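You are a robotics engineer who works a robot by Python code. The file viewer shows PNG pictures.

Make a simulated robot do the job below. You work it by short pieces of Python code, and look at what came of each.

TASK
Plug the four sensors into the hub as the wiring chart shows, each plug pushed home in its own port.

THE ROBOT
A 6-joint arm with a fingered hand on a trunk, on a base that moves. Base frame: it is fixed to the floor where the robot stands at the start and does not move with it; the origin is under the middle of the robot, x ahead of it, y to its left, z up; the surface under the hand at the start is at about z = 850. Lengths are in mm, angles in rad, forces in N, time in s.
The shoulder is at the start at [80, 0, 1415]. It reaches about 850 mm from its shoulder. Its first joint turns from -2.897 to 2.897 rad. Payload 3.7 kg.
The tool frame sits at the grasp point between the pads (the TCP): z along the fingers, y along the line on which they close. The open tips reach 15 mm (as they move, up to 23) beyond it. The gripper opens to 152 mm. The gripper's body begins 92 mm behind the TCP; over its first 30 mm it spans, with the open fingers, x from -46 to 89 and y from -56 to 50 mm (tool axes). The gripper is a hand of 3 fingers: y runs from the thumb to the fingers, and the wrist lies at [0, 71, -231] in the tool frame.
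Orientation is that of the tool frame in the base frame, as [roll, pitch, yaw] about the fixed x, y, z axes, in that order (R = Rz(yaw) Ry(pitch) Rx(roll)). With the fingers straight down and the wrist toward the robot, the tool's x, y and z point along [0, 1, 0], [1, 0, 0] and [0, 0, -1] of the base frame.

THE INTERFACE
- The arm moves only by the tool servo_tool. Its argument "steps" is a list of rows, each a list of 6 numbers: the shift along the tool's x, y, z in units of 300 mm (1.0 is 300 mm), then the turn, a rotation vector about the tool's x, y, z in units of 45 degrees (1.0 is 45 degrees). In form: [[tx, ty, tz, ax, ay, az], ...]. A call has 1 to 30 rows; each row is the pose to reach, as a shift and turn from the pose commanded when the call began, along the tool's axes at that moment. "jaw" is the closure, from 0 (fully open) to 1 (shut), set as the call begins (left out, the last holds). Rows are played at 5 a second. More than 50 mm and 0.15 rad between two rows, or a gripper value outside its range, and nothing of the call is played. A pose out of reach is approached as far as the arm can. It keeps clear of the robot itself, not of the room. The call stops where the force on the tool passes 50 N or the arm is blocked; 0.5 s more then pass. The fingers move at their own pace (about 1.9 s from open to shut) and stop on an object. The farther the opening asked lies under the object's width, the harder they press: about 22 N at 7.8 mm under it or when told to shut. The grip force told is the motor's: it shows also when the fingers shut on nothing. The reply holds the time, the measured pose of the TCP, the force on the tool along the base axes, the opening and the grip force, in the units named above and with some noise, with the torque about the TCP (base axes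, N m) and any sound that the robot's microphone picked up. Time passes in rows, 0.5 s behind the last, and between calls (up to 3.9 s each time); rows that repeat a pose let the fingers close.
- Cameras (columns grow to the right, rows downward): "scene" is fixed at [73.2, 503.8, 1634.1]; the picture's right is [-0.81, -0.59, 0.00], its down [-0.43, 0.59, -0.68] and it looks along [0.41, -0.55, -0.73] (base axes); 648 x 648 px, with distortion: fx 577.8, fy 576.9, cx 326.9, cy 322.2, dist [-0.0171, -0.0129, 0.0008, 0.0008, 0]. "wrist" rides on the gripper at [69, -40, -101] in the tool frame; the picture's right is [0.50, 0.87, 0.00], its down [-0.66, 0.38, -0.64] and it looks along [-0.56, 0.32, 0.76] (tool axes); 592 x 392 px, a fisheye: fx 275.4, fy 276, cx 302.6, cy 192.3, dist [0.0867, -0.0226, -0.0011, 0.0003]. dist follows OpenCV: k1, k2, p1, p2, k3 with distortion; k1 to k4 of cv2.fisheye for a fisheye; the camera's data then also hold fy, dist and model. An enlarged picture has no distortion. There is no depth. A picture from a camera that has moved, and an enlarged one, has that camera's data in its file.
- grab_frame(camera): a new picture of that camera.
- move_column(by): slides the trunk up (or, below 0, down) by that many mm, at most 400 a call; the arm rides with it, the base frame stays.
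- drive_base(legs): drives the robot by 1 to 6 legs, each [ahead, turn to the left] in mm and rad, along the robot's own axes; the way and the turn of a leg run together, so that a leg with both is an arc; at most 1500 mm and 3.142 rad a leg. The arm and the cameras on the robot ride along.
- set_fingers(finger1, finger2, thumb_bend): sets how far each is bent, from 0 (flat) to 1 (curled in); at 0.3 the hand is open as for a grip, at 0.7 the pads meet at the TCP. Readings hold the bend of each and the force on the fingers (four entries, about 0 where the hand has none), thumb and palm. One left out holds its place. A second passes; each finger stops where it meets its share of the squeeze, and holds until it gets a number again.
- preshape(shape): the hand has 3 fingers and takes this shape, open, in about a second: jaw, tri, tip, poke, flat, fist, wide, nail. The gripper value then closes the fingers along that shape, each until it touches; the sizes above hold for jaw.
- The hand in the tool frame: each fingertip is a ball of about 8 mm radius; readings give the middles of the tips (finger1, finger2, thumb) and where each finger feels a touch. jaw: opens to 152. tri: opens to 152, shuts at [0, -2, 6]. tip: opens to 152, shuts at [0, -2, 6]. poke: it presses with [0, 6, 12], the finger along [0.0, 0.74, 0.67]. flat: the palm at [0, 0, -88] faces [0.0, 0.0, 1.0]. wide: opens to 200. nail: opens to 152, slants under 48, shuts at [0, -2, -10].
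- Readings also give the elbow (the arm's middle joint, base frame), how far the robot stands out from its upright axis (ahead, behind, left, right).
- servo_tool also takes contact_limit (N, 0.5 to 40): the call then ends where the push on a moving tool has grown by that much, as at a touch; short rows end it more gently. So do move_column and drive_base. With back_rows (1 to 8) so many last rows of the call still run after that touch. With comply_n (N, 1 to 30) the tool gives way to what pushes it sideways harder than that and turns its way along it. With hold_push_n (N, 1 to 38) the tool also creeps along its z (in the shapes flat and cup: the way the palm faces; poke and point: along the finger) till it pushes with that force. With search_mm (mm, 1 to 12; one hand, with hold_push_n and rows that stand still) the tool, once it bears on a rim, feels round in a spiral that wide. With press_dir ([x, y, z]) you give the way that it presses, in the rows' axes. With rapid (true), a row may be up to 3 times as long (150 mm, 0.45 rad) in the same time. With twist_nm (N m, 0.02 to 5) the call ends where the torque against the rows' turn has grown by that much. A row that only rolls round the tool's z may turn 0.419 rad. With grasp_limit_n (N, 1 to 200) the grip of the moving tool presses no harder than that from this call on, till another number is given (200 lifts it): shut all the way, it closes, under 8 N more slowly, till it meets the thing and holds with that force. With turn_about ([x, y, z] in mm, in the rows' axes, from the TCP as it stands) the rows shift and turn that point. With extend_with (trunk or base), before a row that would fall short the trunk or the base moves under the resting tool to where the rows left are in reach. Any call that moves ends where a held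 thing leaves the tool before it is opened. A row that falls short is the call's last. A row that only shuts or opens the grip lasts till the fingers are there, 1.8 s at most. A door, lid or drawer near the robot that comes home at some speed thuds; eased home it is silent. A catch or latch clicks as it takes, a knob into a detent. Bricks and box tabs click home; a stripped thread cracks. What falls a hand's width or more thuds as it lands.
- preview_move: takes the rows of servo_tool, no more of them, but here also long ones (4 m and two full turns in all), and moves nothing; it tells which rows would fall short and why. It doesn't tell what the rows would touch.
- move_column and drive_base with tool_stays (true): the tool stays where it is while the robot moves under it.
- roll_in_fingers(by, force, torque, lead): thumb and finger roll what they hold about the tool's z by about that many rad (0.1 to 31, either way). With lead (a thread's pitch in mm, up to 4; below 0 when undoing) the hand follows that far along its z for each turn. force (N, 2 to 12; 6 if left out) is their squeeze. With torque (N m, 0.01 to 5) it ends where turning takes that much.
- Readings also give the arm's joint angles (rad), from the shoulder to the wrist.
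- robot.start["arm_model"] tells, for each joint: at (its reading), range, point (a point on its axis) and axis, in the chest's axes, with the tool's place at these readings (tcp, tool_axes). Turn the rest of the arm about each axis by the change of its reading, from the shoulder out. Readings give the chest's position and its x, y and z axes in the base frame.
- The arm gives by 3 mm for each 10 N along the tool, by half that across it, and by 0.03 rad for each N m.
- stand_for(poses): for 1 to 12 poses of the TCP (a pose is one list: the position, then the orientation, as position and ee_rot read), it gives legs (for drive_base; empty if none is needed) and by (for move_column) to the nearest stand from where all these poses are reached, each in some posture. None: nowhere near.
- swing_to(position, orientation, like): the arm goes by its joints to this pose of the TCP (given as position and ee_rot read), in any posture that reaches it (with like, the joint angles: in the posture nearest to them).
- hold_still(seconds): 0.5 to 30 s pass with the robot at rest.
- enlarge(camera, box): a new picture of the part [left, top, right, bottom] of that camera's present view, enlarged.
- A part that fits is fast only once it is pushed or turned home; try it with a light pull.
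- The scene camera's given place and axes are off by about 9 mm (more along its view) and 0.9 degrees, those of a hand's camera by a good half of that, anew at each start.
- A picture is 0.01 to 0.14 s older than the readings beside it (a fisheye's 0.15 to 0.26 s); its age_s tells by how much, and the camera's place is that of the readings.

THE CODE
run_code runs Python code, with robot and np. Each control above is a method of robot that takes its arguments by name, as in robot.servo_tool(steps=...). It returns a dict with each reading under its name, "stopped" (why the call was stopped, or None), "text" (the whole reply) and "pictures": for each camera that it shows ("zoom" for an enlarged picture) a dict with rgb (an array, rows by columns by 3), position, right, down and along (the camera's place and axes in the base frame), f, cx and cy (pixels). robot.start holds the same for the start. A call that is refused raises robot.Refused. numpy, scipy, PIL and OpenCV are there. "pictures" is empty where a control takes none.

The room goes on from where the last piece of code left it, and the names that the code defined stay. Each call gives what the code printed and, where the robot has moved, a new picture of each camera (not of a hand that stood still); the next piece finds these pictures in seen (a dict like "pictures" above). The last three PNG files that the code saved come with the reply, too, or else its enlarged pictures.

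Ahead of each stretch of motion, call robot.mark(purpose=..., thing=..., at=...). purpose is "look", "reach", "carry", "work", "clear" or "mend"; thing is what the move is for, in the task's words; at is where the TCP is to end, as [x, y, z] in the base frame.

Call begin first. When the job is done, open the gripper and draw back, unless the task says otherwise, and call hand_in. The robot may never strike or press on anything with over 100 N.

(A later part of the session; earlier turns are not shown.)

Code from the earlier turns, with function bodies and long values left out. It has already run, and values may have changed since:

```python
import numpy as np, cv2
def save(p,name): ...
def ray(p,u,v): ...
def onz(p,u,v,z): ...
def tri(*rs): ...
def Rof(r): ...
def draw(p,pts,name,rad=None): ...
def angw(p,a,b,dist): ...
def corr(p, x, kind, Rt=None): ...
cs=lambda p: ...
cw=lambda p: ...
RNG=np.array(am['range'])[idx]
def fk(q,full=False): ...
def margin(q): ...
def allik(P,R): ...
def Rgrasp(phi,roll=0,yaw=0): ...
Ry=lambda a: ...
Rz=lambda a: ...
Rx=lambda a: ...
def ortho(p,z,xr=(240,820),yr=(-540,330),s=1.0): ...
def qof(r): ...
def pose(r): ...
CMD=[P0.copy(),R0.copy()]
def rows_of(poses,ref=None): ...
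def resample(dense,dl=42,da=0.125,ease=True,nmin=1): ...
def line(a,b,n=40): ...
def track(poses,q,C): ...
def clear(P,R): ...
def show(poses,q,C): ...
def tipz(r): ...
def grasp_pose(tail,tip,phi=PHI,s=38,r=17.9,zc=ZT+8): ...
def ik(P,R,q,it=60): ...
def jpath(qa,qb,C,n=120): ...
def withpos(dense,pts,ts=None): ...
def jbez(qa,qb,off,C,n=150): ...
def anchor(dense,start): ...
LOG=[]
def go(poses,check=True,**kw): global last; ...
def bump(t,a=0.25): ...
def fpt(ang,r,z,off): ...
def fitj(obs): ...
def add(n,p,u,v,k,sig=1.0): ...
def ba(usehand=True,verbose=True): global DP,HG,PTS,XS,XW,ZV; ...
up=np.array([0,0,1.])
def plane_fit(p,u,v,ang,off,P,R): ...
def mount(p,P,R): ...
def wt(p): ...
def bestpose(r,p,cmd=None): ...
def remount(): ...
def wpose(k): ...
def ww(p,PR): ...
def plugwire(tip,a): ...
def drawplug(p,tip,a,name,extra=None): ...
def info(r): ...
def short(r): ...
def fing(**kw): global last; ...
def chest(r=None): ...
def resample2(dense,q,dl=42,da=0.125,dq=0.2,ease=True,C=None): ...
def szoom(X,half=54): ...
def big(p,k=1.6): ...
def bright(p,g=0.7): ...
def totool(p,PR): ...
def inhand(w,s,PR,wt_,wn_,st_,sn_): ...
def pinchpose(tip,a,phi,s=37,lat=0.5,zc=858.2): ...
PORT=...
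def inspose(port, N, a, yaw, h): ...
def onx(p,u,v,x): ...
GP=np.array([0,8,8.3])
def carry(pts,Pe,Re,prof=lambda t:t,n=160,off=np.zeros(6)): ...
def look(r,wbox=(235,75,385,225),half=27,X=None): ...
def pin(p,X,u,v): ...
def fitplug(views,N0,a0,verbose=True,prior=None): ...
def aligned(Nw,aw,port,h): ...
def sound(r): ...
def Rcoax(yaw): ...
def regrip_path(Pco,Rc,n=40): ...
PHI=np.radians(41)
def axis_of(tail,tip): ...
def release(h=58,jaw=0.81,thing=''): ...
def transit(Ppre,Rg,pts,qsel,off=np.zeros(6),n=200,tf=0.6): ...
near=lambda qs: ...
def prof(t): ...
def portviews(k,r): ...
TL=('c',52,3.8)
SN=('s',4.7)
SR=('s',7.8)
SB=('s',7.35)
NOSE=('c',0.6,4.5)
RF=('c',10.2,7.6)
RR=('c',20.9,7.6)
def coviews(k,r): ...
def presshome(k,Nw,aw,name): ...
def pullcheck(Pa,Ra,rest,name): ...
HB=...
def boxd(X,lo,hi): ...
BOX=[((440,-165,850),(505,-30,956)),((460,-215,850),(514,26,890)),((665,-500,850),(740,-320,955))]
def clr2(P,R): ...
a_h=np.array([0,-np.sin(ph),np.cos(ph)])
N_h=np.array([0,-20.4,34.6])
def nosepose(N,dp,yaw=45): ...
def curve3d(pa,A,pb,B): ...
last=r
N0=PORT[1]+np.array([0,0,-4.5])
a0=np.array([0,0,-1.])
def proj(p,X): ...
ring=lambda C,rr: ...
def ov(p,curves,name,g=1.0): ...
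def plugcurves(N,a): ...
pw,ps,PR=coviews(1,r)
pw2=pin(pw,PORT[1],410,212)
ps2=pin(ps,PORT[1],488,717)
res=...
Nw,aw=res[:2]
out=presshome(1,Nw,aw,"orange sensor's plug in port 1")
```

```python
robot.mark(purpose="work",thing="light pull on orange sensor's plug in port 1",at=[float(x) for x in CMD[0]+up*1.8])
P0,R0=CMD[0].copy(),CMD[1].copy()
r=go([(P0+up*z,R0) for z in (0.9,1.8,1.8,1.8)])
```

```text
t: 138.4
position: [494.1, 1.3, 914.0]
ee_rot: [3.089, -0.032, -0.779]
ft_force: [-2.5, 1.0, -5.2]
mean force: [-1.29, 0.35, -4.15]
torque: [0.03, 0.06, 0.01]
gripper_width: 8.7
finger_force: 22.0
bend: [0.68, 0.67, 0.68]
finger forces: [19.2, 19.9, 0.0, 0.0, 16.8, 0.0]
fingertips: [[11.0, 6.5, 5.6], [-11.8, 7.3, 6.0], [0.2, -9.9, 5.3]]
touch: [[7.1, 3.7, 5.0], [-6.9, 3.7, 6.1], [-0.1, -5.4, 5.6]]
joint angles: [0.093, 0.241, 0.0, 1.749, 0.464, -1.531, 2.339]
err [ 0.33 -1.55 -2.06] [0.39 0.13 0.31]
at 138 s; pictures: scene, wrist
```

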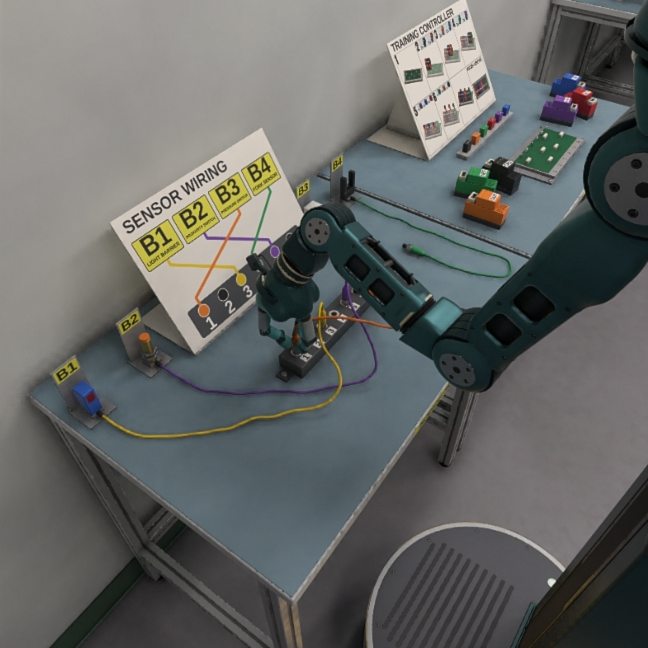

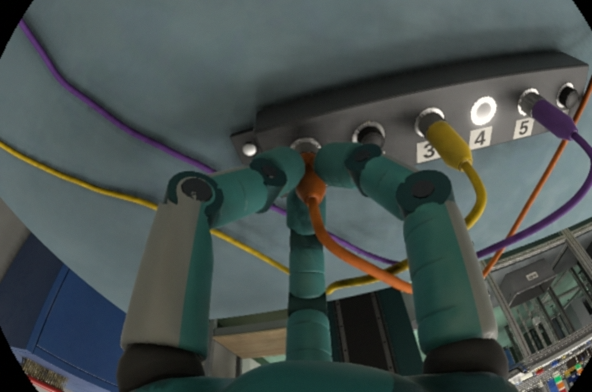

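```python
release(h=66,thing="orange sensor's plug in port 1")
print(CMD[0])
```

```text
t: 141.0
position: [494.2, 1.0, 981.6]
ee_rot: [3.089, -0.035, -0.78]
ft_force: [-0.1, 0.7, -0.7]
torque: [0.0, 0.01, 0.0]
gripper_width: 28.5
finger_force: 0.0
bend: [0.62, 0.62, 0.62]
finger forces: [0.0, 0.0, 0.0, 0.0, 0.0, 0.0]
fingertips: [[20.8, 11.3, 6.8], [-19.9, 12.3, 6.3], [0.0, -21.3, 6.2]]
joint angles: [0.093, 0.319, 0.0, 1.915, 0.473, -1.745, 2.447]
err [ 0.43 -1.85 -0.46] [0.27 0.01 0.25]
[493.77   2.85 982.06]
at 141 s; pictures: scene, wrist
```

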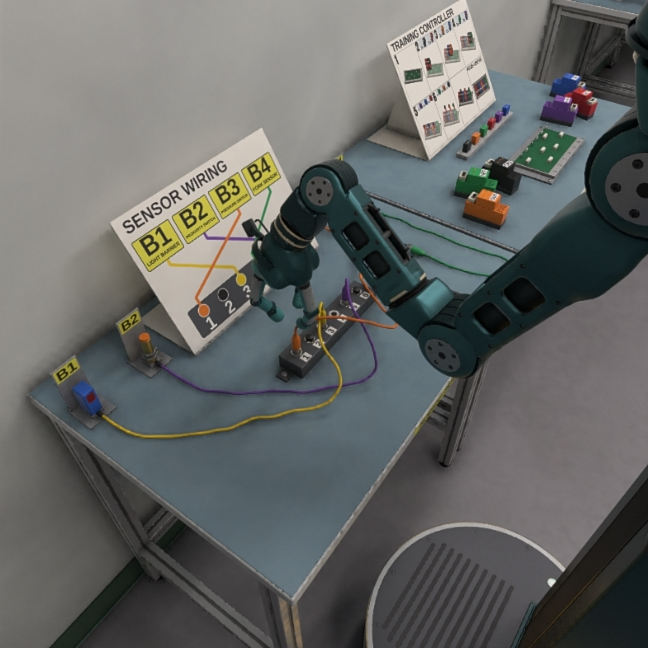

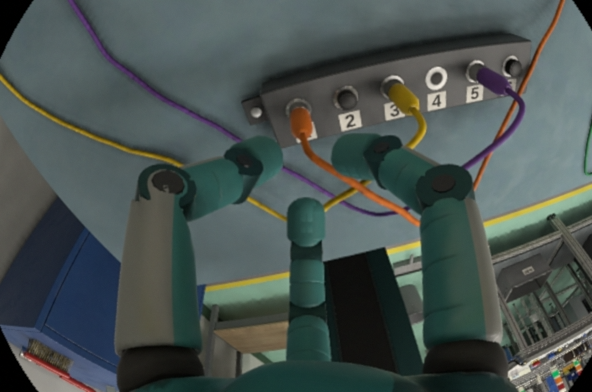

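```python
s=szoom(np.array([460,-110,900.]),85); ps=cs(bright(s,.6)); save(big(ps,1.4) if False else ps,'a.png')
w=robot.enlarge(camera='wrist',box=[260,20,592,260])['pictures']['zoom']; PR=bestpose(last,w,tuple(CMD)); pw=ww(bright(w,.6),PR); save(pw,'b.png')
s2=szoom(np.array([490,-400,857.]),70); ps_g=cs(bright(s2,.6)); save(ps_g,'c.png')
print(ps['rgb'].shape,pw['rgb'].shape, BOX, HB, GP, PHI, RNG)
```

```text
(648, 648, 3) (592, 592, 3) [((440, -165, 850), (505, -30, 956)), ((460, -215, 850), (514, 26, 890)), ((665, -500, 850), (740, -320, 955))] [((0, 0, -115), 52), ((0, 30, -178), 40), ((0, 71, -231), 55), ((69, -40, -101), 24), ((0, 0, 4), 26), ((np.float64(47.63139720814413), np.float64(27.499999999999996), np.float64(-42.0)), 14), ((np.float64(-47.63139720814413), np.float64(27.499999999999996), np.float64(-42.0)), 14), ((np.float64(-1.0103336092965664e-14), np.float64(-55.0), np.float64(-42.0)), 14)] [0.  8.  8.3] 0.7155849933176751 [[-2.86  2.86]
 [-1.15  2.16]
 [ 0.03  2.57]
 [-2.86  2.86]
 [-2.01  0.96]
 [-3.    3.  ]]
at 141 s; pictures: a.png, b.png, c.png
```

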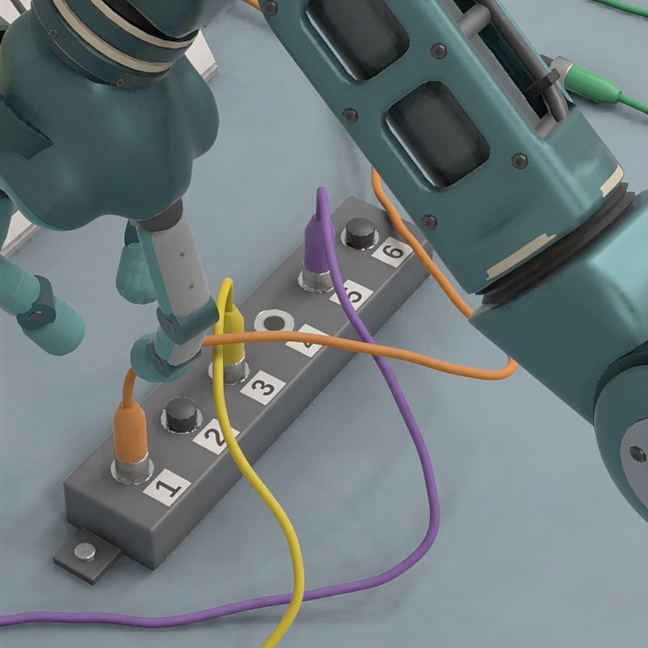

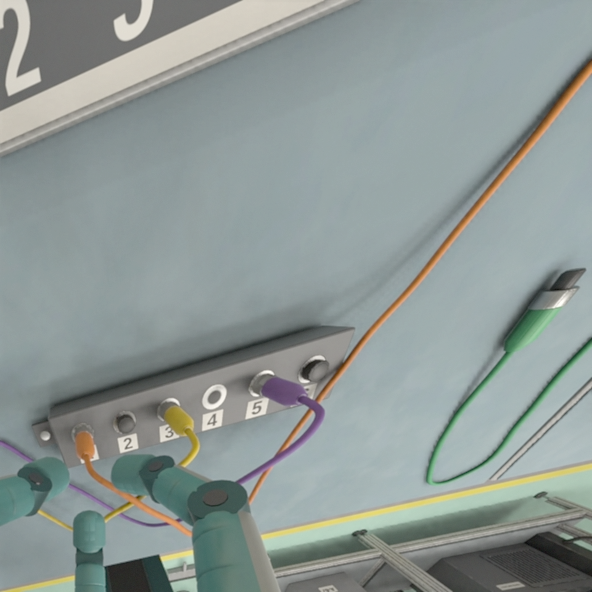

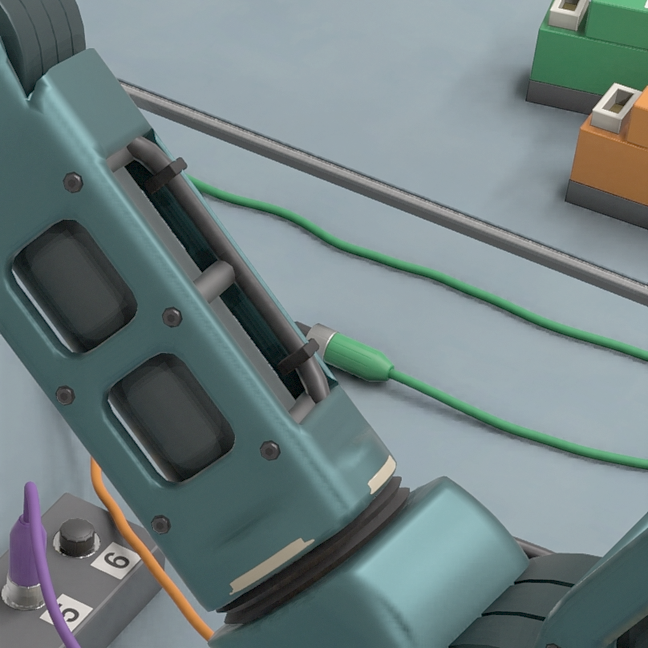

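```python
w=robot.enlarge(camera='wrist',box=[280,70,560,260])['pictures']['zoom']; pw=ww(big(bright(w,.6),1.6),PR); save(pw,'b.png'); print(pw['rgb'].shape)
```

```text
(947, 947, 3)
at 141 s; pictures: b.png
```

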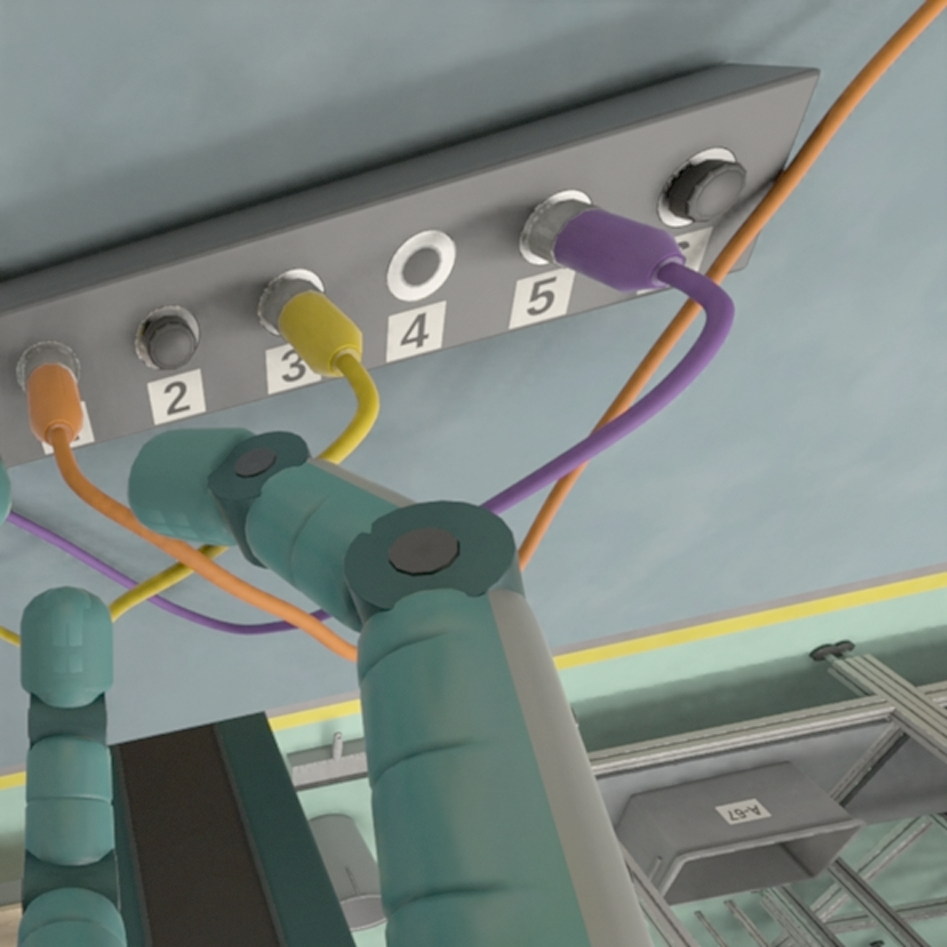

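```python
print(proj(pw,PORT[4]),proj(ps,PORT[4]))
pw2=pin(pw,PORT[4],421,265); ps2=pin(ps,PORT[4],273,322)
print('orange');curve3d(pw2,[(68,470),(100,502),(150,533),(200,565),(250,595),(300,620),(350,652)],ps2,[(129,400),(130,375),(150,355),(200,342),(260,339),(320,340),(370,349),(430,362),(480,374),(510,370),(515,360)])
print('orange2');curve3d(pw2,[(530,555),(570,475),(630,390),(690,310),(760,215),(820,140)],ps2,[(510,370),(515,360),(470,312),(430,265),(395,220),(378,190),(376,168)])
print('yellow');curve3d(pw2,[(360,380),(368,405),(355,435),(330,455),(215,550),(170,577),(120,605)],ps2,[(229,310),(229,283),(222,290),(219,330),(219,390),(230,440),(255,480),(285,525),(299,570),(297,605),(270,645)])
print('purple');curve3d(pw2,[(700,285),(722,315),(700,360),(650,410),(580,455),(500,505),(315,615),(250,630),(180,610)],ps2,[(321,215),(322,190),(326,230),(336,280),(358,325),(385,370),(412,425),(432,490),(432,540),(395,575),(310,595),(200,615)])
```

```text
[[411.44 257.54]] [[273.87 323.23]]
pin shift [ 2.21  2.03 -1.97]
pin shift [-0.6   0.11 -0.42]
orange
(68, 470) [[490.0, 1.0, 936.0]]
(100, 502) [[486.0, -5.0, 948.0]]
(150, 533) [[477.0, -15.0, 953.0]]
(200, 565) [[466.0, -25.0, 956.0]]
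(250, 595) [[451.0, -37.0, 956.0]]
(300, 620) [[436.0, -50.0, 954.0]]
(350, 652) [[412.0, -66.0, 950.0]]
orange2
(530, 555) [[397.0, -141.0, 914.0]]
(570, 475) [[415.0, -160.0, 899.0]]
(630, 390) [[440.0, -176.0, 894.0]]
(690, 310) [[461.0, -189.0, 892.0]]
(760, 215) [[483.0, -204.0, 887.0]]
(820, 140) [[497.0, -217.0, 883.0]]
yellow
(360, 380) [[490.0, -74.0, 931.0], [493.0, -72.0, 935.0]]
(368, 405) [[489.0, -72.0, 941.0]]
(355, 435) [[485.0, -67.0, 946.0], [485.0, -67.0, 947.0]]
(330, 455) [[481.0, -61.0, 946.0], [484.0, -60.0, 949.0]]
(215, 550) [[464.0, -30.0, 950.0]]
(170, 577) [[455.0, -18.0, 946.0]]
(120, 605) [[440.0, -2.0, 935.0]]
purple
(700, 285) [[492.0, -152.0, 932.0], [491.0, -152.0, 931.0]]
(722, 315) [[489.0, -148.0, 942.0]]
(700, 360) [[484.0, -140.0, 950.0]]
(650, 410) [[477.0, -129.0, 954.0], [476.0, -130.0, 953.0]]
(580, 455) [[467.0, -118.0, 951.0]]
(500, 505) [[454.0, -104.0, 947.0]]
(315, 615) [[386.0, -70.0, 908.0]]
(250, 630) [[363.0, -50.0, 887.0]]
(180, 610) [[364.0, -25.0, 868.0]]
at 141 s; pictures: none, as the robot has not moved
```

```python
tail=np.array(PTS['g_tail'],float);tip=np.array(PTS['g_tip'],float);print(tail,tip)
a=axis_of(tail,tip);print(a)
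Pg,Rg=pinchpose(tip,a,PHI,s=38,lat=-1.5,zc=858.4)
print(Pg)
C=chest()
for dz in (40,44,48,55):
    for h in (0,18):
        qs=allik(Pg+up*h-(C-up*dz),Rg); print(dz,h,[(q.round(2).tolist(),round(margin(q),2)) for q in qs if margin(q)>-0.1])
print(qof(last))
```

```text
[ 449.07 -387.06  857.38] [ 501.26 -387.64  857.39]
[ 1.   -0.01  0.  ]
[ 464.6  -388.73  868.49]
40 0 [([1.17, 0.42, 0.92, 1.65, -1.17, 1.33], np.float64(0.84)), ([-1.97, -1.22, 0.92, -1.18, -1.44, 0.28], np.float64(-0.07))]
40 18 [([1.17, 0.4, 1.03, 1.61, -1.16, 1.43], np.float64(0.85))]
44 0 [([1.17, 0.42, 0.95, 1.64, -1.17, 1.35], np.float64(0.84)), ([-1.97, -1.24, 0.95, -1.18, -1.44, 0.27], np.float64(-0.08))]
44 18 [([1.17, 0.4, 1.05, 1.6, -1.16, 1.45], np.float64(0.85))]
48 0 [([1.17, 0.41, 0.97, 1.63, -1.16, 1.38], np.float64(0.84))]
48 18 [([1.17, 0.39, 1.08, 1.6, -1.16, 1.47], np.float64(0.85))]
55 0 [([1.17, 0.4, 1.01, 1.62, -1.16, 1.41], np.float64(0.84))]
55 18 [([1.17, 0.39, 1.11, 1.58, -1.16, 1.5], np.float64(0.85))]
[ 0.09  0.32  1.92  0.47 -1.75  2.45]
at 141 s; pictures: none, as the robot has not moved
```

```python
CAB={'o':np.array([[492,0,921],[490,1,936],[486,-5,948],[477,-15,953],[466,-25,956],[451,-37,956],[436,-50,954],[412,-66,950],[385,-95,938],[385,-125,922],[397,-141,914],[415,-160,899],[440,-176,894],[461,-189,892],[483,-204,887],[497,-217,883]],float),
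 'y':np.array([[492.7,-75.2,921],[491,-74,932],[489,-72,941],[485,-67,946],[482,-60,948],[478,-50,951],[464,-30,950],[455,-18,946],[440,-2,935],[401,13,922]],float),
 'p':np.array([[492.7,-150.9,921],[492,-152,932],[489,-148,942],[484,-140,950],[477,-129,954],[467,-118,951],[454,-104,947],[420,-83,934],[386,-70,908]],float)}
def dens(X,n=12): return np.vstack([X[i]+(X[i+1]-X[i])*t for i in range(len(X)-1) for t in np.linspace(0,1,n,endpoint=False)])
CABd={k:dens(v) for k,v in CAB.items()}
PLG={k:dens(np.array([PORT[i],PORT[i]+up*36])) for k,i in (('O',1),('Y',3),('P',5))}
def fingers(rt=(22,22,22)):
    out=[]
    for az,r_ in zip((30,150,270),rt):
        e=np.array([np.cos(np.radians(az)),np.sin(np.radians(az)),0]);z=np.array([0,0,1.])
        out.append(dens(np.array([e*r_+z*5.7,e*(r_+15)-z*10,e*(r_+30)-z*38,e*(r_+22)-z*95]),6))
    return out
def cabclr(P,R,rt=(22,22,22),per=False):
    F=[P+f@R.T for f in fingers(rt)];o={}
    for k,X in list(CABd.items())+list(PLG.items()):
        rad=2.5 if k.islower() else 7.5
        dd=[np.linalg.norm(f[:,None]-X[None],axis=2).min()-10.5-rad for f in F]
        o[k]=[int(round(x)) for x in dd] if per else int(round(min(dd)))
    return o
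Ppre=Pg+up*(18+45)
d,qa,qb=transit(Ppre,Rg,[(486,-90,1000),(473,-230,996),(466,-345,962)],lambda qs:min(qs,key=lambda q:np.abs(q-np.array([1.17,.4,1.05,1.6,-1.16,1.45])).sum()))
path=resample2(d,qof(last),dl=36,da=.125,dq=.18)
Q=track(path,qof(last),chest())
for (P,R),q in zip(path,Q): print(P.round(0),R[:,2].round(2),q[:6].round(2),'m%.2f'%margin(q[:6]),min(cabclr(P,R).values()),clr2(P,R).round(0))
print(robot.preview_move(steps=rows_of(path))['text'])
```

```text
[492. -14. 987.] [-0.   -0.05 -1.  ] [ 0.15  0.32  1.93  0.51 -1.77  2.42] m0.24 16 [161.   5.  67. 296. 107.]
[490. -47. 995.] [ 0.02 -0.   -1.  ] [ 0.27  0.33  1.93  0.62 -1.81  2.36] m0.20 23 [170.   9.  75. 271. 115.]
[ 487.  -81. 1000.] [ 0.06  0.06 -1.  ] [ 0.4   0.34  1.91  0.74 -1.82  2.3 ] m0.19 37 [179.  14.  80. 247. 120.]
[ 484. -116. 1000.] [ 0.12  0.13 -0.99] [ 0.54  0.34  1.87  0.86 -1.8   2.23] m0.20 28 [188.  14.  80. 226. 120.]
[ 480. -150.  999.] [ 0.19  0.19 -0.96] [ 0.67  0.35  1.81  0.98 -1.77  2.16] m0.24 29 [191.  13.  79. 211. 119.]
[ 477. -182.  998.] [ 0.29  0.23 -0.93] [ 0.78  0.34  1.75  1.08 -1.72  2.09] m0.29 44 [193.  16.  78. 201. 118.]
[ 474. -211.  997.] [ 0.38  0.25 -0.89] [ 0.87  0.34  1.69  1.16 -1.66  2.03] m0.35 61 [195.  32.  77. 196. 117.]
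[ 472. -237.  995.] [ 0.46  0.25 -0.85] [ 0.95  0.33  1.64  1.23 -1.59  1.98] m0.42 80 [195.  54.  78. 185. 116.]
[ 471. -263.  991.] [ 0.54  0.23 -0.81] [ 1.01  0.32  1.58  1.29 -1.51  1.92] m0.49 92 [195.  76.  83. 177. 112.]
[ 469. -289.  984.] [ 0.61  0.19 -0.77] [ 1.06  0.31  1.52  1.35 -1.43  1.85] m0.58 99 [193.  93.  91. 172. 105.]
[ 467. -315.  975.] [ 0.67  0.13 -0.73] [ 1.1   0.31  1.44  1.41 -1.34  1.77] m0.67 107 [189. 107. 103. 170.  96.]
[ 466. -342.  963.] [ 0.72  0.07 -0.69] [ 1.13  0.31  1.36  1.47 -1.24  1.68] m0.77 119 [185. 124. 113. 170.  84.]
[ 465. -371.  946.] [ 0.75 -0.01 -0.66] [ 1.15  0.33  1.22  1.56 -1.15  1.56] m0.86 131 [177. 146. 118. 171.  67.]
[ 465. -384.  936.] [ 0.75 -0.01 -0.66] [ 1.17  0.37  1.11  1.59 -1.16  1.49] m0.85 138 [172. 158. 125. 171.  57.]
[ 465. -389.  931.] [ 0.75 -0.01 -0.66] [ 1.17  0.39  1.06  1.6  -1.16  1.45] m0.85 142 [170. 163. 128. 171.  53.]
every row is in reach
fingertips at the last pose, as now bent (base frame): [[463.0, -409.0, 918.0], [462.0, -369.0, 918.0], [484.0, -390.0, 944.0]]
at 141 s; pictures: scene, wrist
```

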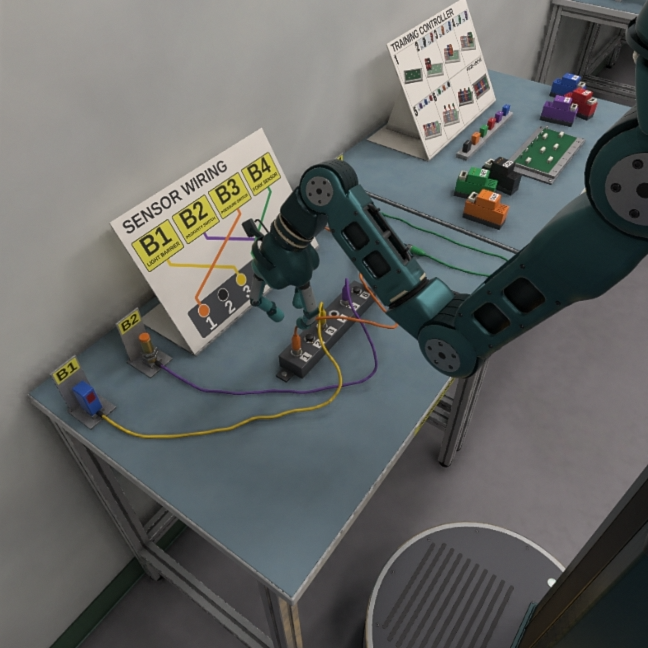

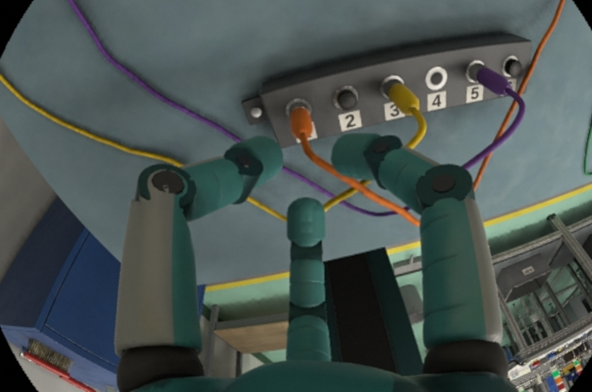

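```python
robot.mark(purpose="reach",thing="green sensor's plug (B4)",at=[float(x) for x in Pg+up*18])
r=go(path)
c0=np.array(r['chest position'],float)
r=robot.move_column(by=-45);last=r;LOG.append(r)
print(r['text'])
CMD[0]=CMD[0]-up*45
w=robot.enlarge(camera='wrist',box=[260,115,400,245])['pictures']['zoom']
PR=bestpose(r,w,tuple(CMD))
pw=ww(big(bright(w,.6),1.4),PR)
drawplug(pw,tip,a,'a.png')
s=szoom(tip-a*26,26);ps=cs(big(bright(s,.6),1.4));drawplug(ps,tip,a,'b.png')
```

```text
t: 144.5
position: [465.2, -389.3, 931.9]
ee_rot: [-2.281, 0.001, -1.581]
ft_force: [0.0, 0.9, -0.8]
torque: [0.0, 0.03, 0.02]
gripper_width: 28.5
finger_force: 0.1
bend: [0.62, 0.62, 0.62]
finger forces: [0.1, 0.0, 0.0, 0.0, 0.1, 0.0]
fingertips: [[20.8, 11.3, 6.8], [-19.9, 12.3, 6.3], [0.0, -21.3, 6.2]]
joint angles: [1.168, 0.398, 0.0, 1.056, 1.609, -1.159, 1.449]
err [ 0.6  -0.57  0.41] [ 0.05 -0.31  0.05]
t: 145.6
position: [465.6, -389.1, 887.2]
ee_rot: [-2.283, 0.001, -1.581]
ft_force: [-0.5, -0.5, -0.3]
torque: [0.0, 0.0, -0.03]
gripper_width: 28.5
finger_force: 0.1
shape: jaw
bend: [0.62, 0.62, 0.62]
finger forces: [0.0, 0.1, 0.1, 0.0, 0.1, 0.0]
fingertips: [[20.8, 11.3, 6.8], [-19.9, 12.3, 6.3], [0.0, -21.3, 6.2]]
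joint angles: [1.169, 0.4, 0.0, 1.054, 1.607, -1.161, 1.449]
elbow: [142.1, -151.3, 1049.3]
trunk travel left (down, up): [-711.0, 129.0]
robot x, y, heading: [1.1, 0.9, 0.003]
stands out: [495.0, 268.0, 304.0, 484.0]
chest position: [-1.4, -0.6, 1351.1]
chest axes: [[1.0, 0.0, 0.0001], [0.0, 1.0, 0.0], [-0.0001, 0.0, 1.0]]
at 146 s; pictures: scene, wrist, a.png, b.png
```

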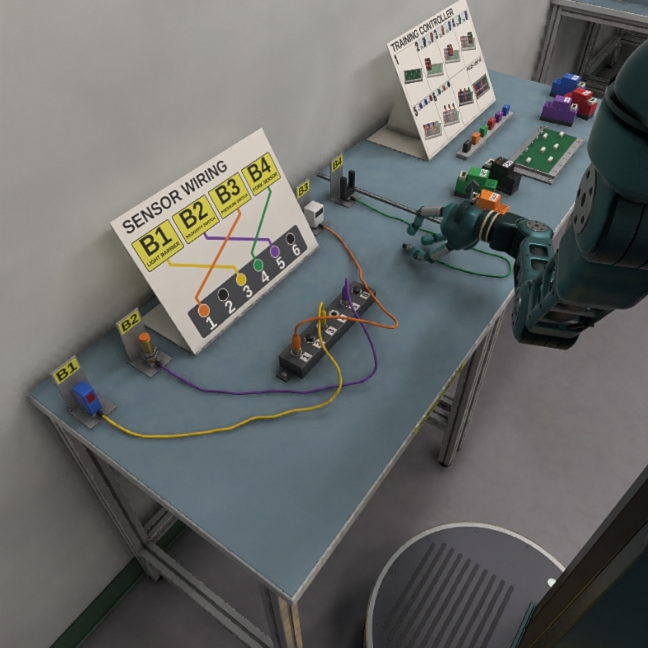

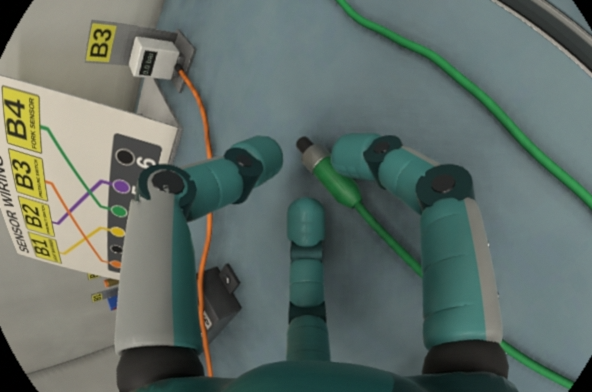

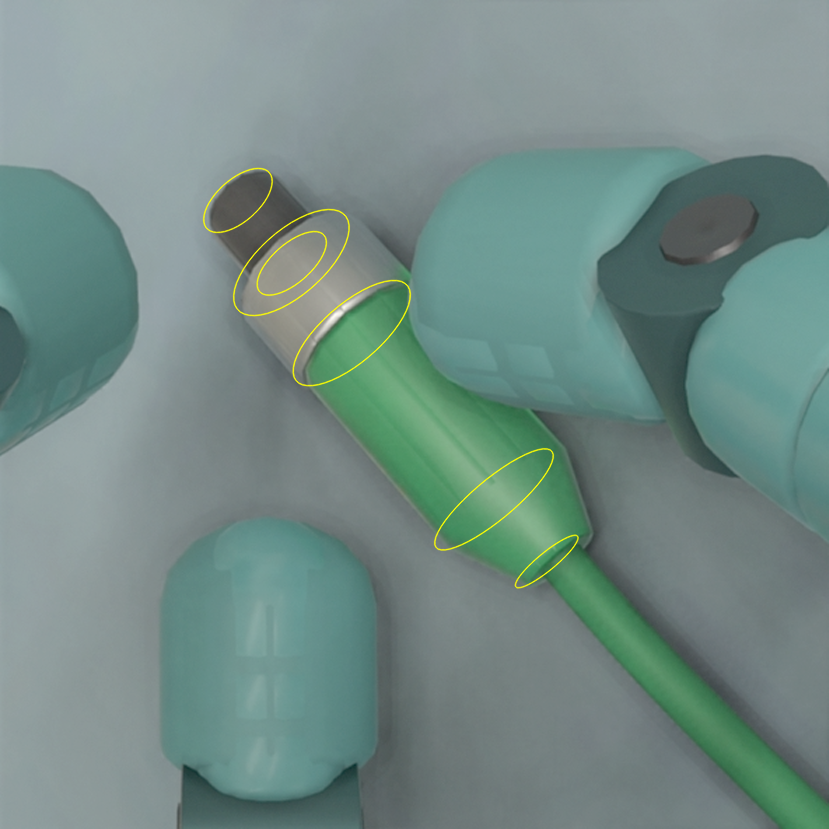

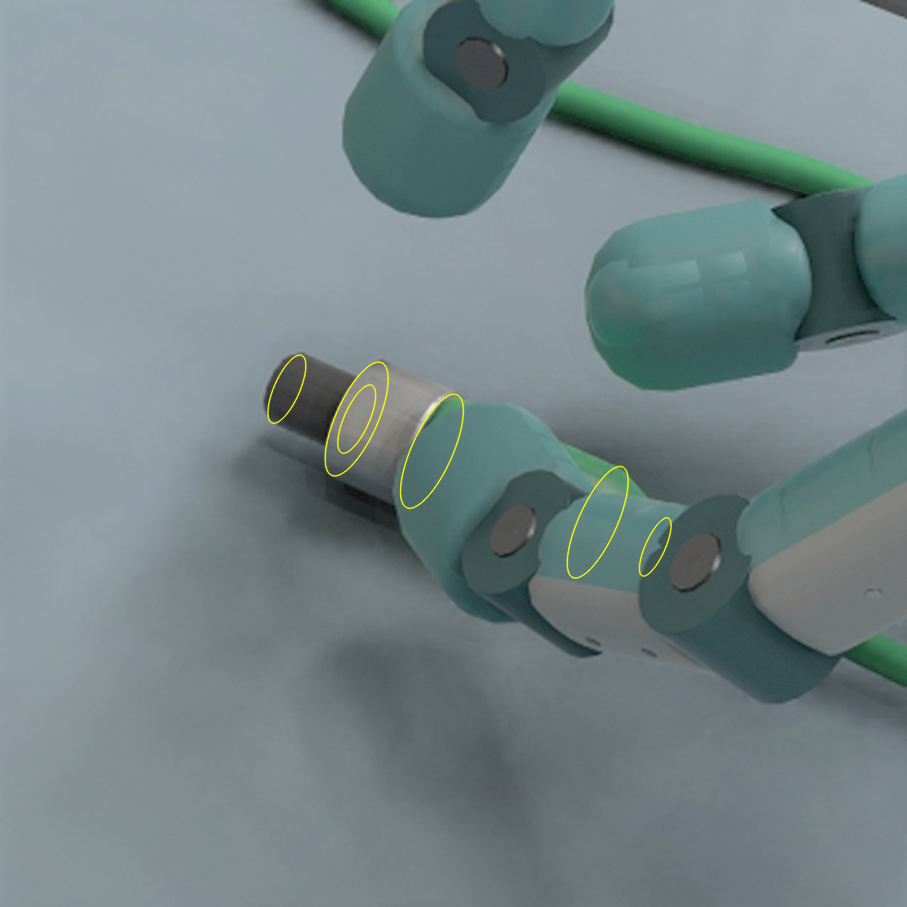

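```python
Pg,Rg=pinchpose(tip,a,PHI,s=38.3,lat=-0.6,zc=858.2)
robot.mark(purpose="reach",thing="green sensor's plug (B4)",at=[float(x) for x in Pg])
r=go([(Pg+up*z,Rg) for z in (13,8,4,1.5,0)])
r=fing(finger1=0.75,finger2=0.75)
r=fing(finger1=0.76,finger2=0.76)
w=robot.enlarge(camera='wrist',box=[245,85,355,215])['pictures']['zoom']
PR=bestpose(r,w,tuple(CMD));pw=ww(big(bright(w,.6)),PR);drawplug(pw,tip,a,'a.png')
```

```text
t: 146.8
position: [465.5, -389.2, 872.1]
ee_rot: [-2.278, -0.003, -1.582]
ft_force: [1.8, -0.4, 5.1]
torque: [-0.01, -0.02, 0.03]
gripper_width: 28.5
finger_force: 0.0
bend: [0.62, 0.62, 0.62]
finger forces: [3.0, 2.0, 0.0, 0.1, 0.1, 0.0]
fingertips: [[20.0, 11.7, 6.2], [-20.7, 11.2, 6.0], [0.0, -21.3, 6.2]]
touch: [[18.7, 16.5, 14.2], [-21.5, 18.4, 11.8], -]
joint angles: [1.168, 0.417, 0.0, 0.955, 1.648, -1.164, 1.356]
err [ 1.19 -1.37  3.81] [-0.18 -0.48 -0.  ]
t: 147.6
position: [466.4, -388.0, 868.6]
ee_rot: [-2.282, -0.001, -1.582]
ft_force: [-0.7, -0.5, 1.7]
mean force: [0.27, 0.23, 2.48]
torque: [0.04, 0.02, 0.01]
gripper_width: 18.1
finger_force: 3.5
bend: [0.66, 0.66, 0.62]
finger forces: [3.2, 4.0, 0.1, 0.0, 0.1, 0.0]
fingertips: [[14.5, 8.0, 5.6], [-14.1, 7.5, 6.0], [0.0, -21.3, 6.2]]
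touch: [[7.6, 8.6, 6.9], [-10.3, 9.5, 7.4], -]
joint angles: [1.166, 0.419, 0.0, 0.948, 1.646, -1.162, 1.354]
tips [[465.3, -402.5, 858.9], [466.2, -373.9, 859.0], [485.0, -388.2, 880.7]]
touch [[465.9, -395.6, 857.6], [465.9, -377.7, 856.6], None]
t: 148.5
position: [466.5, -388.1, 868.2]
ee_rot: [-2.282, -0.001, -1.582]
ft_force: [-0.7, 0.4, 0.7]
mean force: [-0.13, 0.15, 0.46]
torque: [0.0, 0.02, -0.04]
gripper_width: 17.1
finger_force: 8.3
bend: [0.67, 0.67, 0.62]
finger forces: [8.2, 8.5, 0.1, 0.0, 0.0, 0.1]
fingertips: [[13.3, 7.2, 6.3], [-12.3, 7.5, 6.3], [0.0, -21.3, 6.2]]
touch: [[6.4, 9.7, 6.4], [-7.5, 8.9, 6.7], -]
joint angles: [1.166, 0.419, 0.0, 0.946, 1.646, -1.162, 1.353]
tips [[466.4, -401.4, 858.6], [466.5, -375.8, 858.4], [485.1, -388.3, 880.3]]
touch [[464.9, -394.5, 856.7], [465.9, -380.6, 857.1], None]
at 149 s; pictures: scene, wrist, a.png
```

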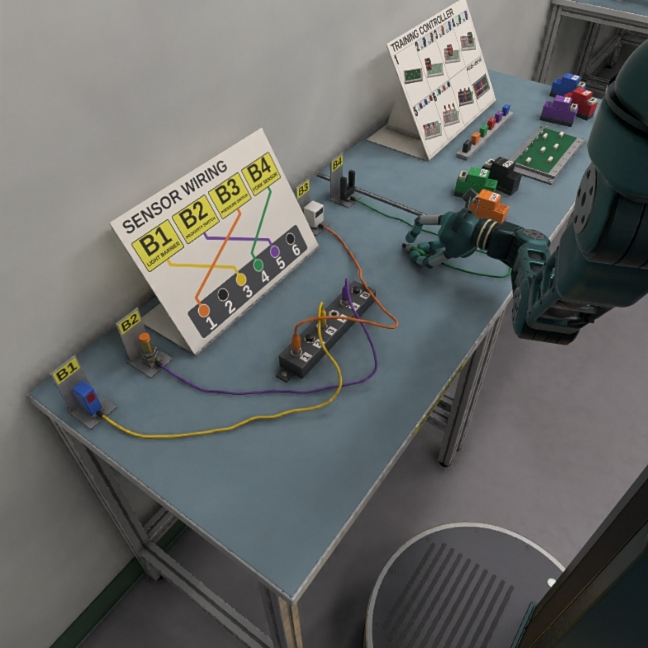

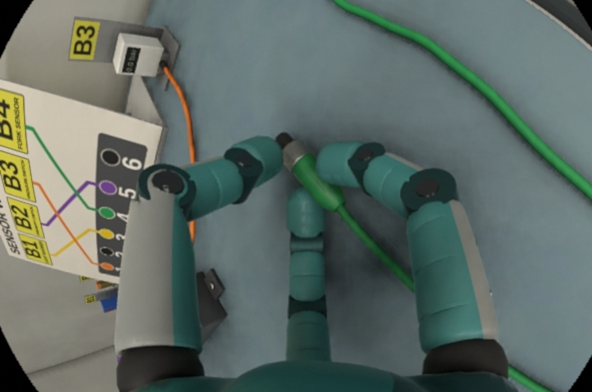

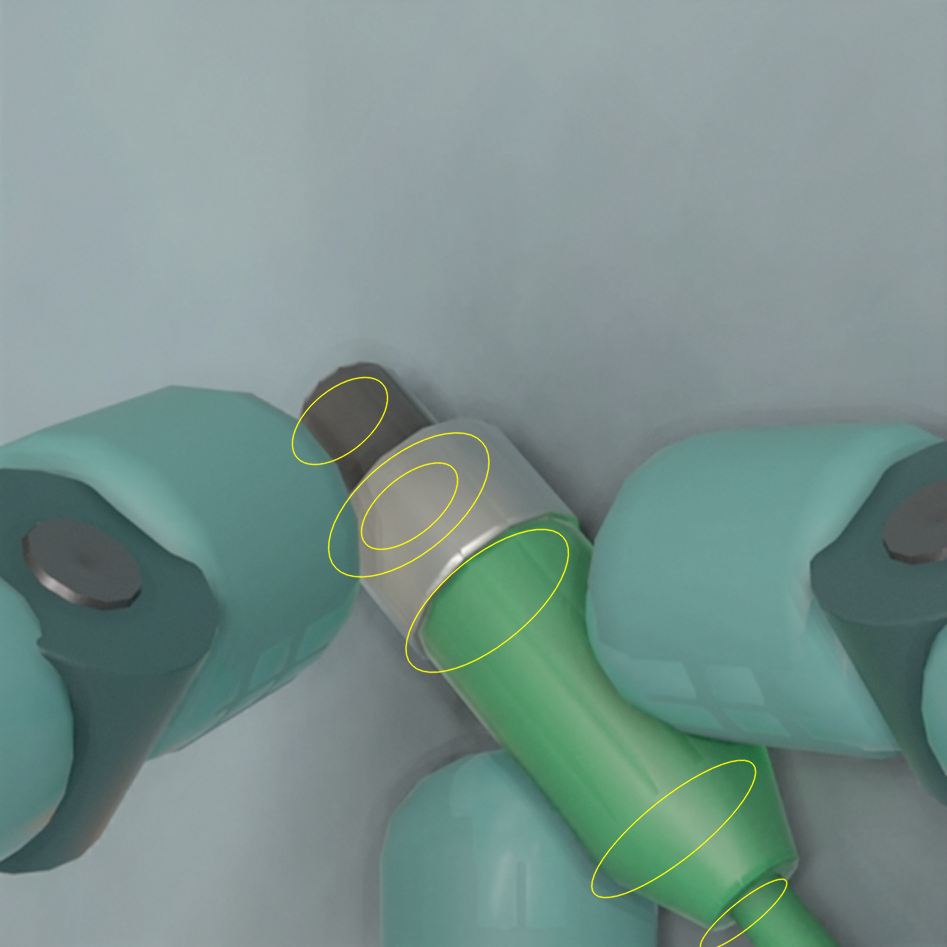

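```python
print(N_h,a_h)
for yaw in (40,45,50,55,60):
    Pe,Re=inspose(PORT[4],N_h,a_h,np.radians(yaw),-4.5)
    mins={}
    for h in np.arange(-4.5,90,4):
        c=cabclr(Pe+up*(h+4.5),Re,(15,15,21.5),True)
        for k,v in c.items(): mins[k]=np.minimum(mins.get(k,[999]*3),v).tolist()
    print(yaw,{k:v for k,v in mins.items() if k!='O'},clr2(Pe,Re).round(0))
for yaw in (50,):
  for cz in (1396,1420,1440,1455,1469):
    for h in (90,):
        Pe,Re=inspose(PORT[4],N_h,a_h,np.radians(yaw),h)
        print(cz,h,Pe.round(0),[(q.round(2).tolist(),round(float(margin(q)),2)) for q in allik(Pe-np.array([0,0,cz]),Re) if margin(q)>-0.2])
for yaw in (45,50,55,60,65,70,75):
    print('coax',yaw,cabclr(PORT[4]+up*39.2,Rcoax(np.radians(yaw)),(22,22,22),True))
```

```text
[  0.  -20.4  34.6] [ 0.   -0.73  0.68]
40 {'o': [69, 33, 72], 'y': [35, -6, 16], 'p': [13, 12, 31], 'Y': [30, 6, 11], 'P': [13, 32, 36]} [ 48. -26.  -6. 206.  34.]
45 {'o': [70, 31, 68], 'y': [34, -5, 14], 'p': [14, 11, 31], 'Y': [29, 7, 9], 'P': [14, 31, 37]} [ 50. -26.  -6. 212.  34.]
50 {'o': [71, 30, 60], 'y': [33, -2, 11], 'p': [15, 10, 31], 'Y': [28, 9, 6], 'P': [15, 31, 38]} [ 53. -26.  -6. 215.  34.]
55 {'o': [73, 28, 53], 'y': [32, 1, 9], 'p': [16, 8, 31], 'Y': [27, 10, 4], 'P': [16, 30, 39]} [ 57. -26.  -6. 218.  34.]
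60 {'o': [74, 26, 45], 'y': [31, 4, 6], 'p': [17, 7, 30], 'Y': [26, 12, 1], 'P': [17, 29, 40]} [ 61. -26.  -6. 222.  34.]
1396 90 [ 500. -104. 1008.] [([0.02, 0.68, 1.27, -0.11, -2.02, 2.2], -0.02)]
1420 90 [ 500. -104. 1008.] [([0.02, 0.66, 1.21, -0.1, -1.95, 2.21], 0.06)]
1440 90 [ 500. -104. 1008.] [([0.02, 0.65, 1.15, -0.1, -1.88, 2.22], 0.13)]
1455 90 [ 500. -104. 1008.] [([0.02, 0.65, 1.1, -0.1, -1.83, 2.22], 0.18)]
1469 90 [ 500. -104. 1008.] [([0.02, 0.65, 1.05, -0.1, -1.78, 2.23], 0.23)]
coax 45 {'o': [55, 32, 68], 'y': [47, 27, 14], 'p': [-3, -10, 43], 'O': [117, 92, 75], 'Y': [42, 21, 9], 'P': [-3, 30, 37]}
coax 50 {'o': [57, 35, 63], 'y': [47, 28, 11], 'p': [0, -8, 44], 'O': [117, 94, 72], 'Y': [41, 22, 7], 'P': [-2, 29, 38]}
coax 55 {'o': [59, 38, 59], 'y': [46, 30, 9], 'p': [3, -5, 45], 'O': [116, 96, 69], 'Y': [41, 24, 5], 'P': [0, 27, 39]}
coax 60 {'o': [61, 41, 54], 'y': [46, 32, 6], 'p': [6, -1, 45], 'O': [115, 98, 66], 'Y': [40, 26, 3], 'P': [2, 26, 40]}
coax 65 {'o': [63, 45, 50], 'y': [45, 33, 3], 'p': [9, 1, 44], 'O': [114, 100, 64], 'Y': [39, 28, 1], 'P': [5, 24, 40]}
coax 70 {'o': [64, 48, 46], 'y': [44, 35, 1], 'p': [11, 4, 43], 'O': [113, 101, 61], 'Y': [39, 29, -1], 'P': [7, 22, 41]}
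coax 75 {'o': [66, 48, 42], 'y': [43, 36, -2], 'p': [14, 6, 42], 'O': [112, 103, 60], 'Y': [38, 31, -3], 'P': [9, 20, 41]}
at 149 s; pictures: none, as the robot has not moved
```

```python
robot.mark(purpose="carry",thing="green sensor's plug (B4) to port 4",at=[float(x) for x in inspose(PORT[4],N_h,a_h,np.radians(52),18)[0]])
r=robot.move_column(by=112);last=r;LOG.append(r)
CMD[0]=CMD[0]+up*112
print(r['text'])
w=robot.enlarge(camera='wrist',box=[245,85,355,215])['pictures']['zoom']
PR=bestpose(r,w,tuple(CMD));pw=ww(big(bright(w,.6)),PR)
drawplug(pw,PR[0]+PR[1]@N_h,PR[1]@a_h,'a.png')
```

```text
t: 150.5
position: [465.8, -388.1, 980.8]
ee_rot: [-2.282, 0.0, -1.581]
ft_force: [-0.6, -0.2, 0.0]
torque: [0.01, -0.01, -0.01]
gripper_width: 17.1
finger_force: 8.0
shape: fingers
bend: [0.67, 0.67, 0.62]
finger forces: [8.1, 8.3, 0.0, 0.1, 0.0, 0.0]
fingertips: [[13.3, 7.2, 6.3], [-12.3, 7.5, 6.3], [0.0, -21.3, 6.2]]
touch: [[6.3, 9.0, 7.1], [-8.5, 9.1, 6.5], -]
joint angles: [1.168, 0.419, 0.0, 0.948, 1.646, -1.162, 1.354]
elbow: [149.0, -156.5, 1167.1]
trunk travel left (down, up): [-823.0, 17.0]
robot x, y, heading: [1.1, 0.9, 0.003]
stands out: [495.0, 268.0, 304.0, 484.0]
chest position: [-0.7, -1.2, 1462.2]
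chest axes: [[1.0, 0.0, -0.0001], [0.0, 1.0, 0.0003], [0.0001, -0.0003, 1.0]]
at 150 s; pictures: scene, wrist, a.png
```

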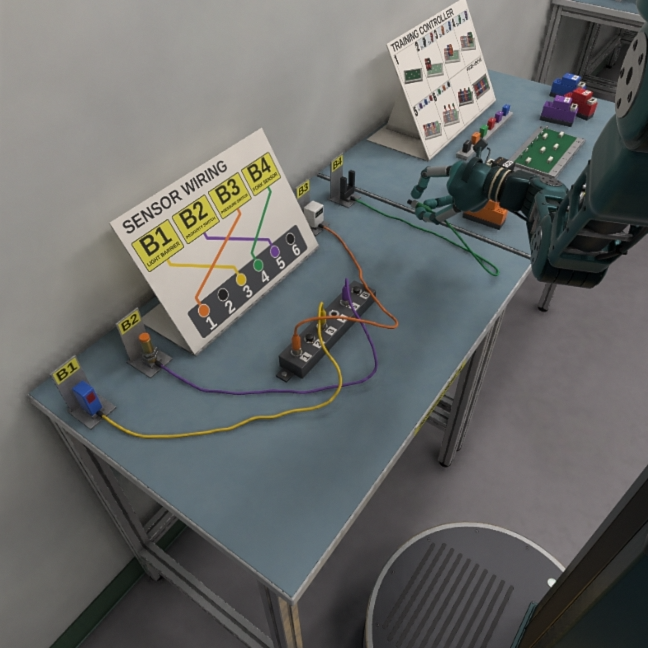

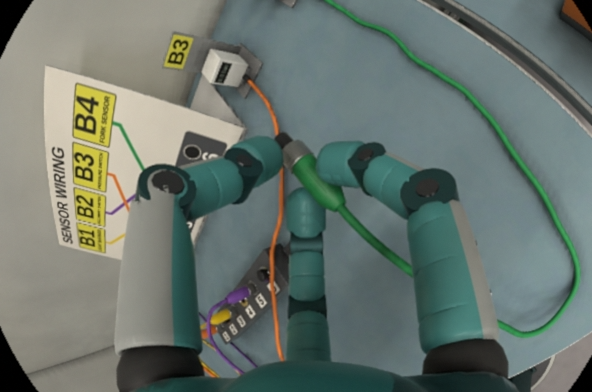

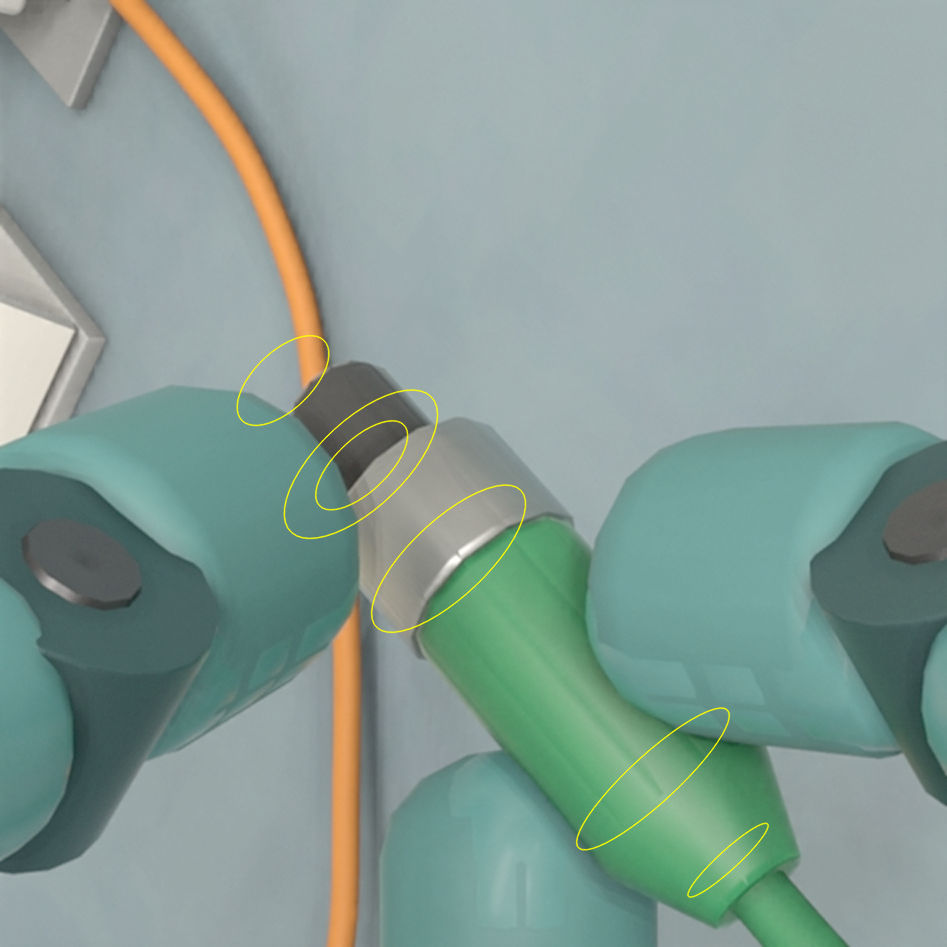

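```python
s=szoom(PR[0]+PR[1]@np.array([0,0,15.]),24);ps=cs(big(bright(s,.6),1.4));drawplug(ps,PR[0]+PR[1]@N_h,PR[1]@a_h,'b.png')
res=fitplug([(pw,[(NOSE,[(297,405),(312,380),(340,364),(365,363)]),(SN,[(400,393),(425,420),(325,452),(345,480)]),(RF,[(350,492),(385,455),(425,427),(460,418)]),(SR,[(520,459),(560,505)]),(RR,[(570,520),(530,517),(470,550),(432,595),(416,640)]),(SB,[(450,688),(520,765),(575,832)]),(TL,[(797,858),(720,925)])])],PR[0]+PR[1]@N_h,PR[1]@a_h)
Ng=PR[1].T@(res[0]-PR[0]);ag=PR[1].T@res[1];print(Ng,ag,np.degrees(np.arccos(ag[2])))
```

```text
rms 0.68 [-0.   0.8  0.2 -1.3 -0.6 -0.5 -1.6 -1.4  0.5  0.4  0.6  0.4 -0.1 -0.1 -0.8 -0.4 -1.1 -0.6  0.1  0.1 -0.1  0.   0.2  0.1]
[  4.14 -20.06  30.14] [ 0.16 -0.83  0.53] 58.1634875981111
at 150 s; pictures: b.png
```

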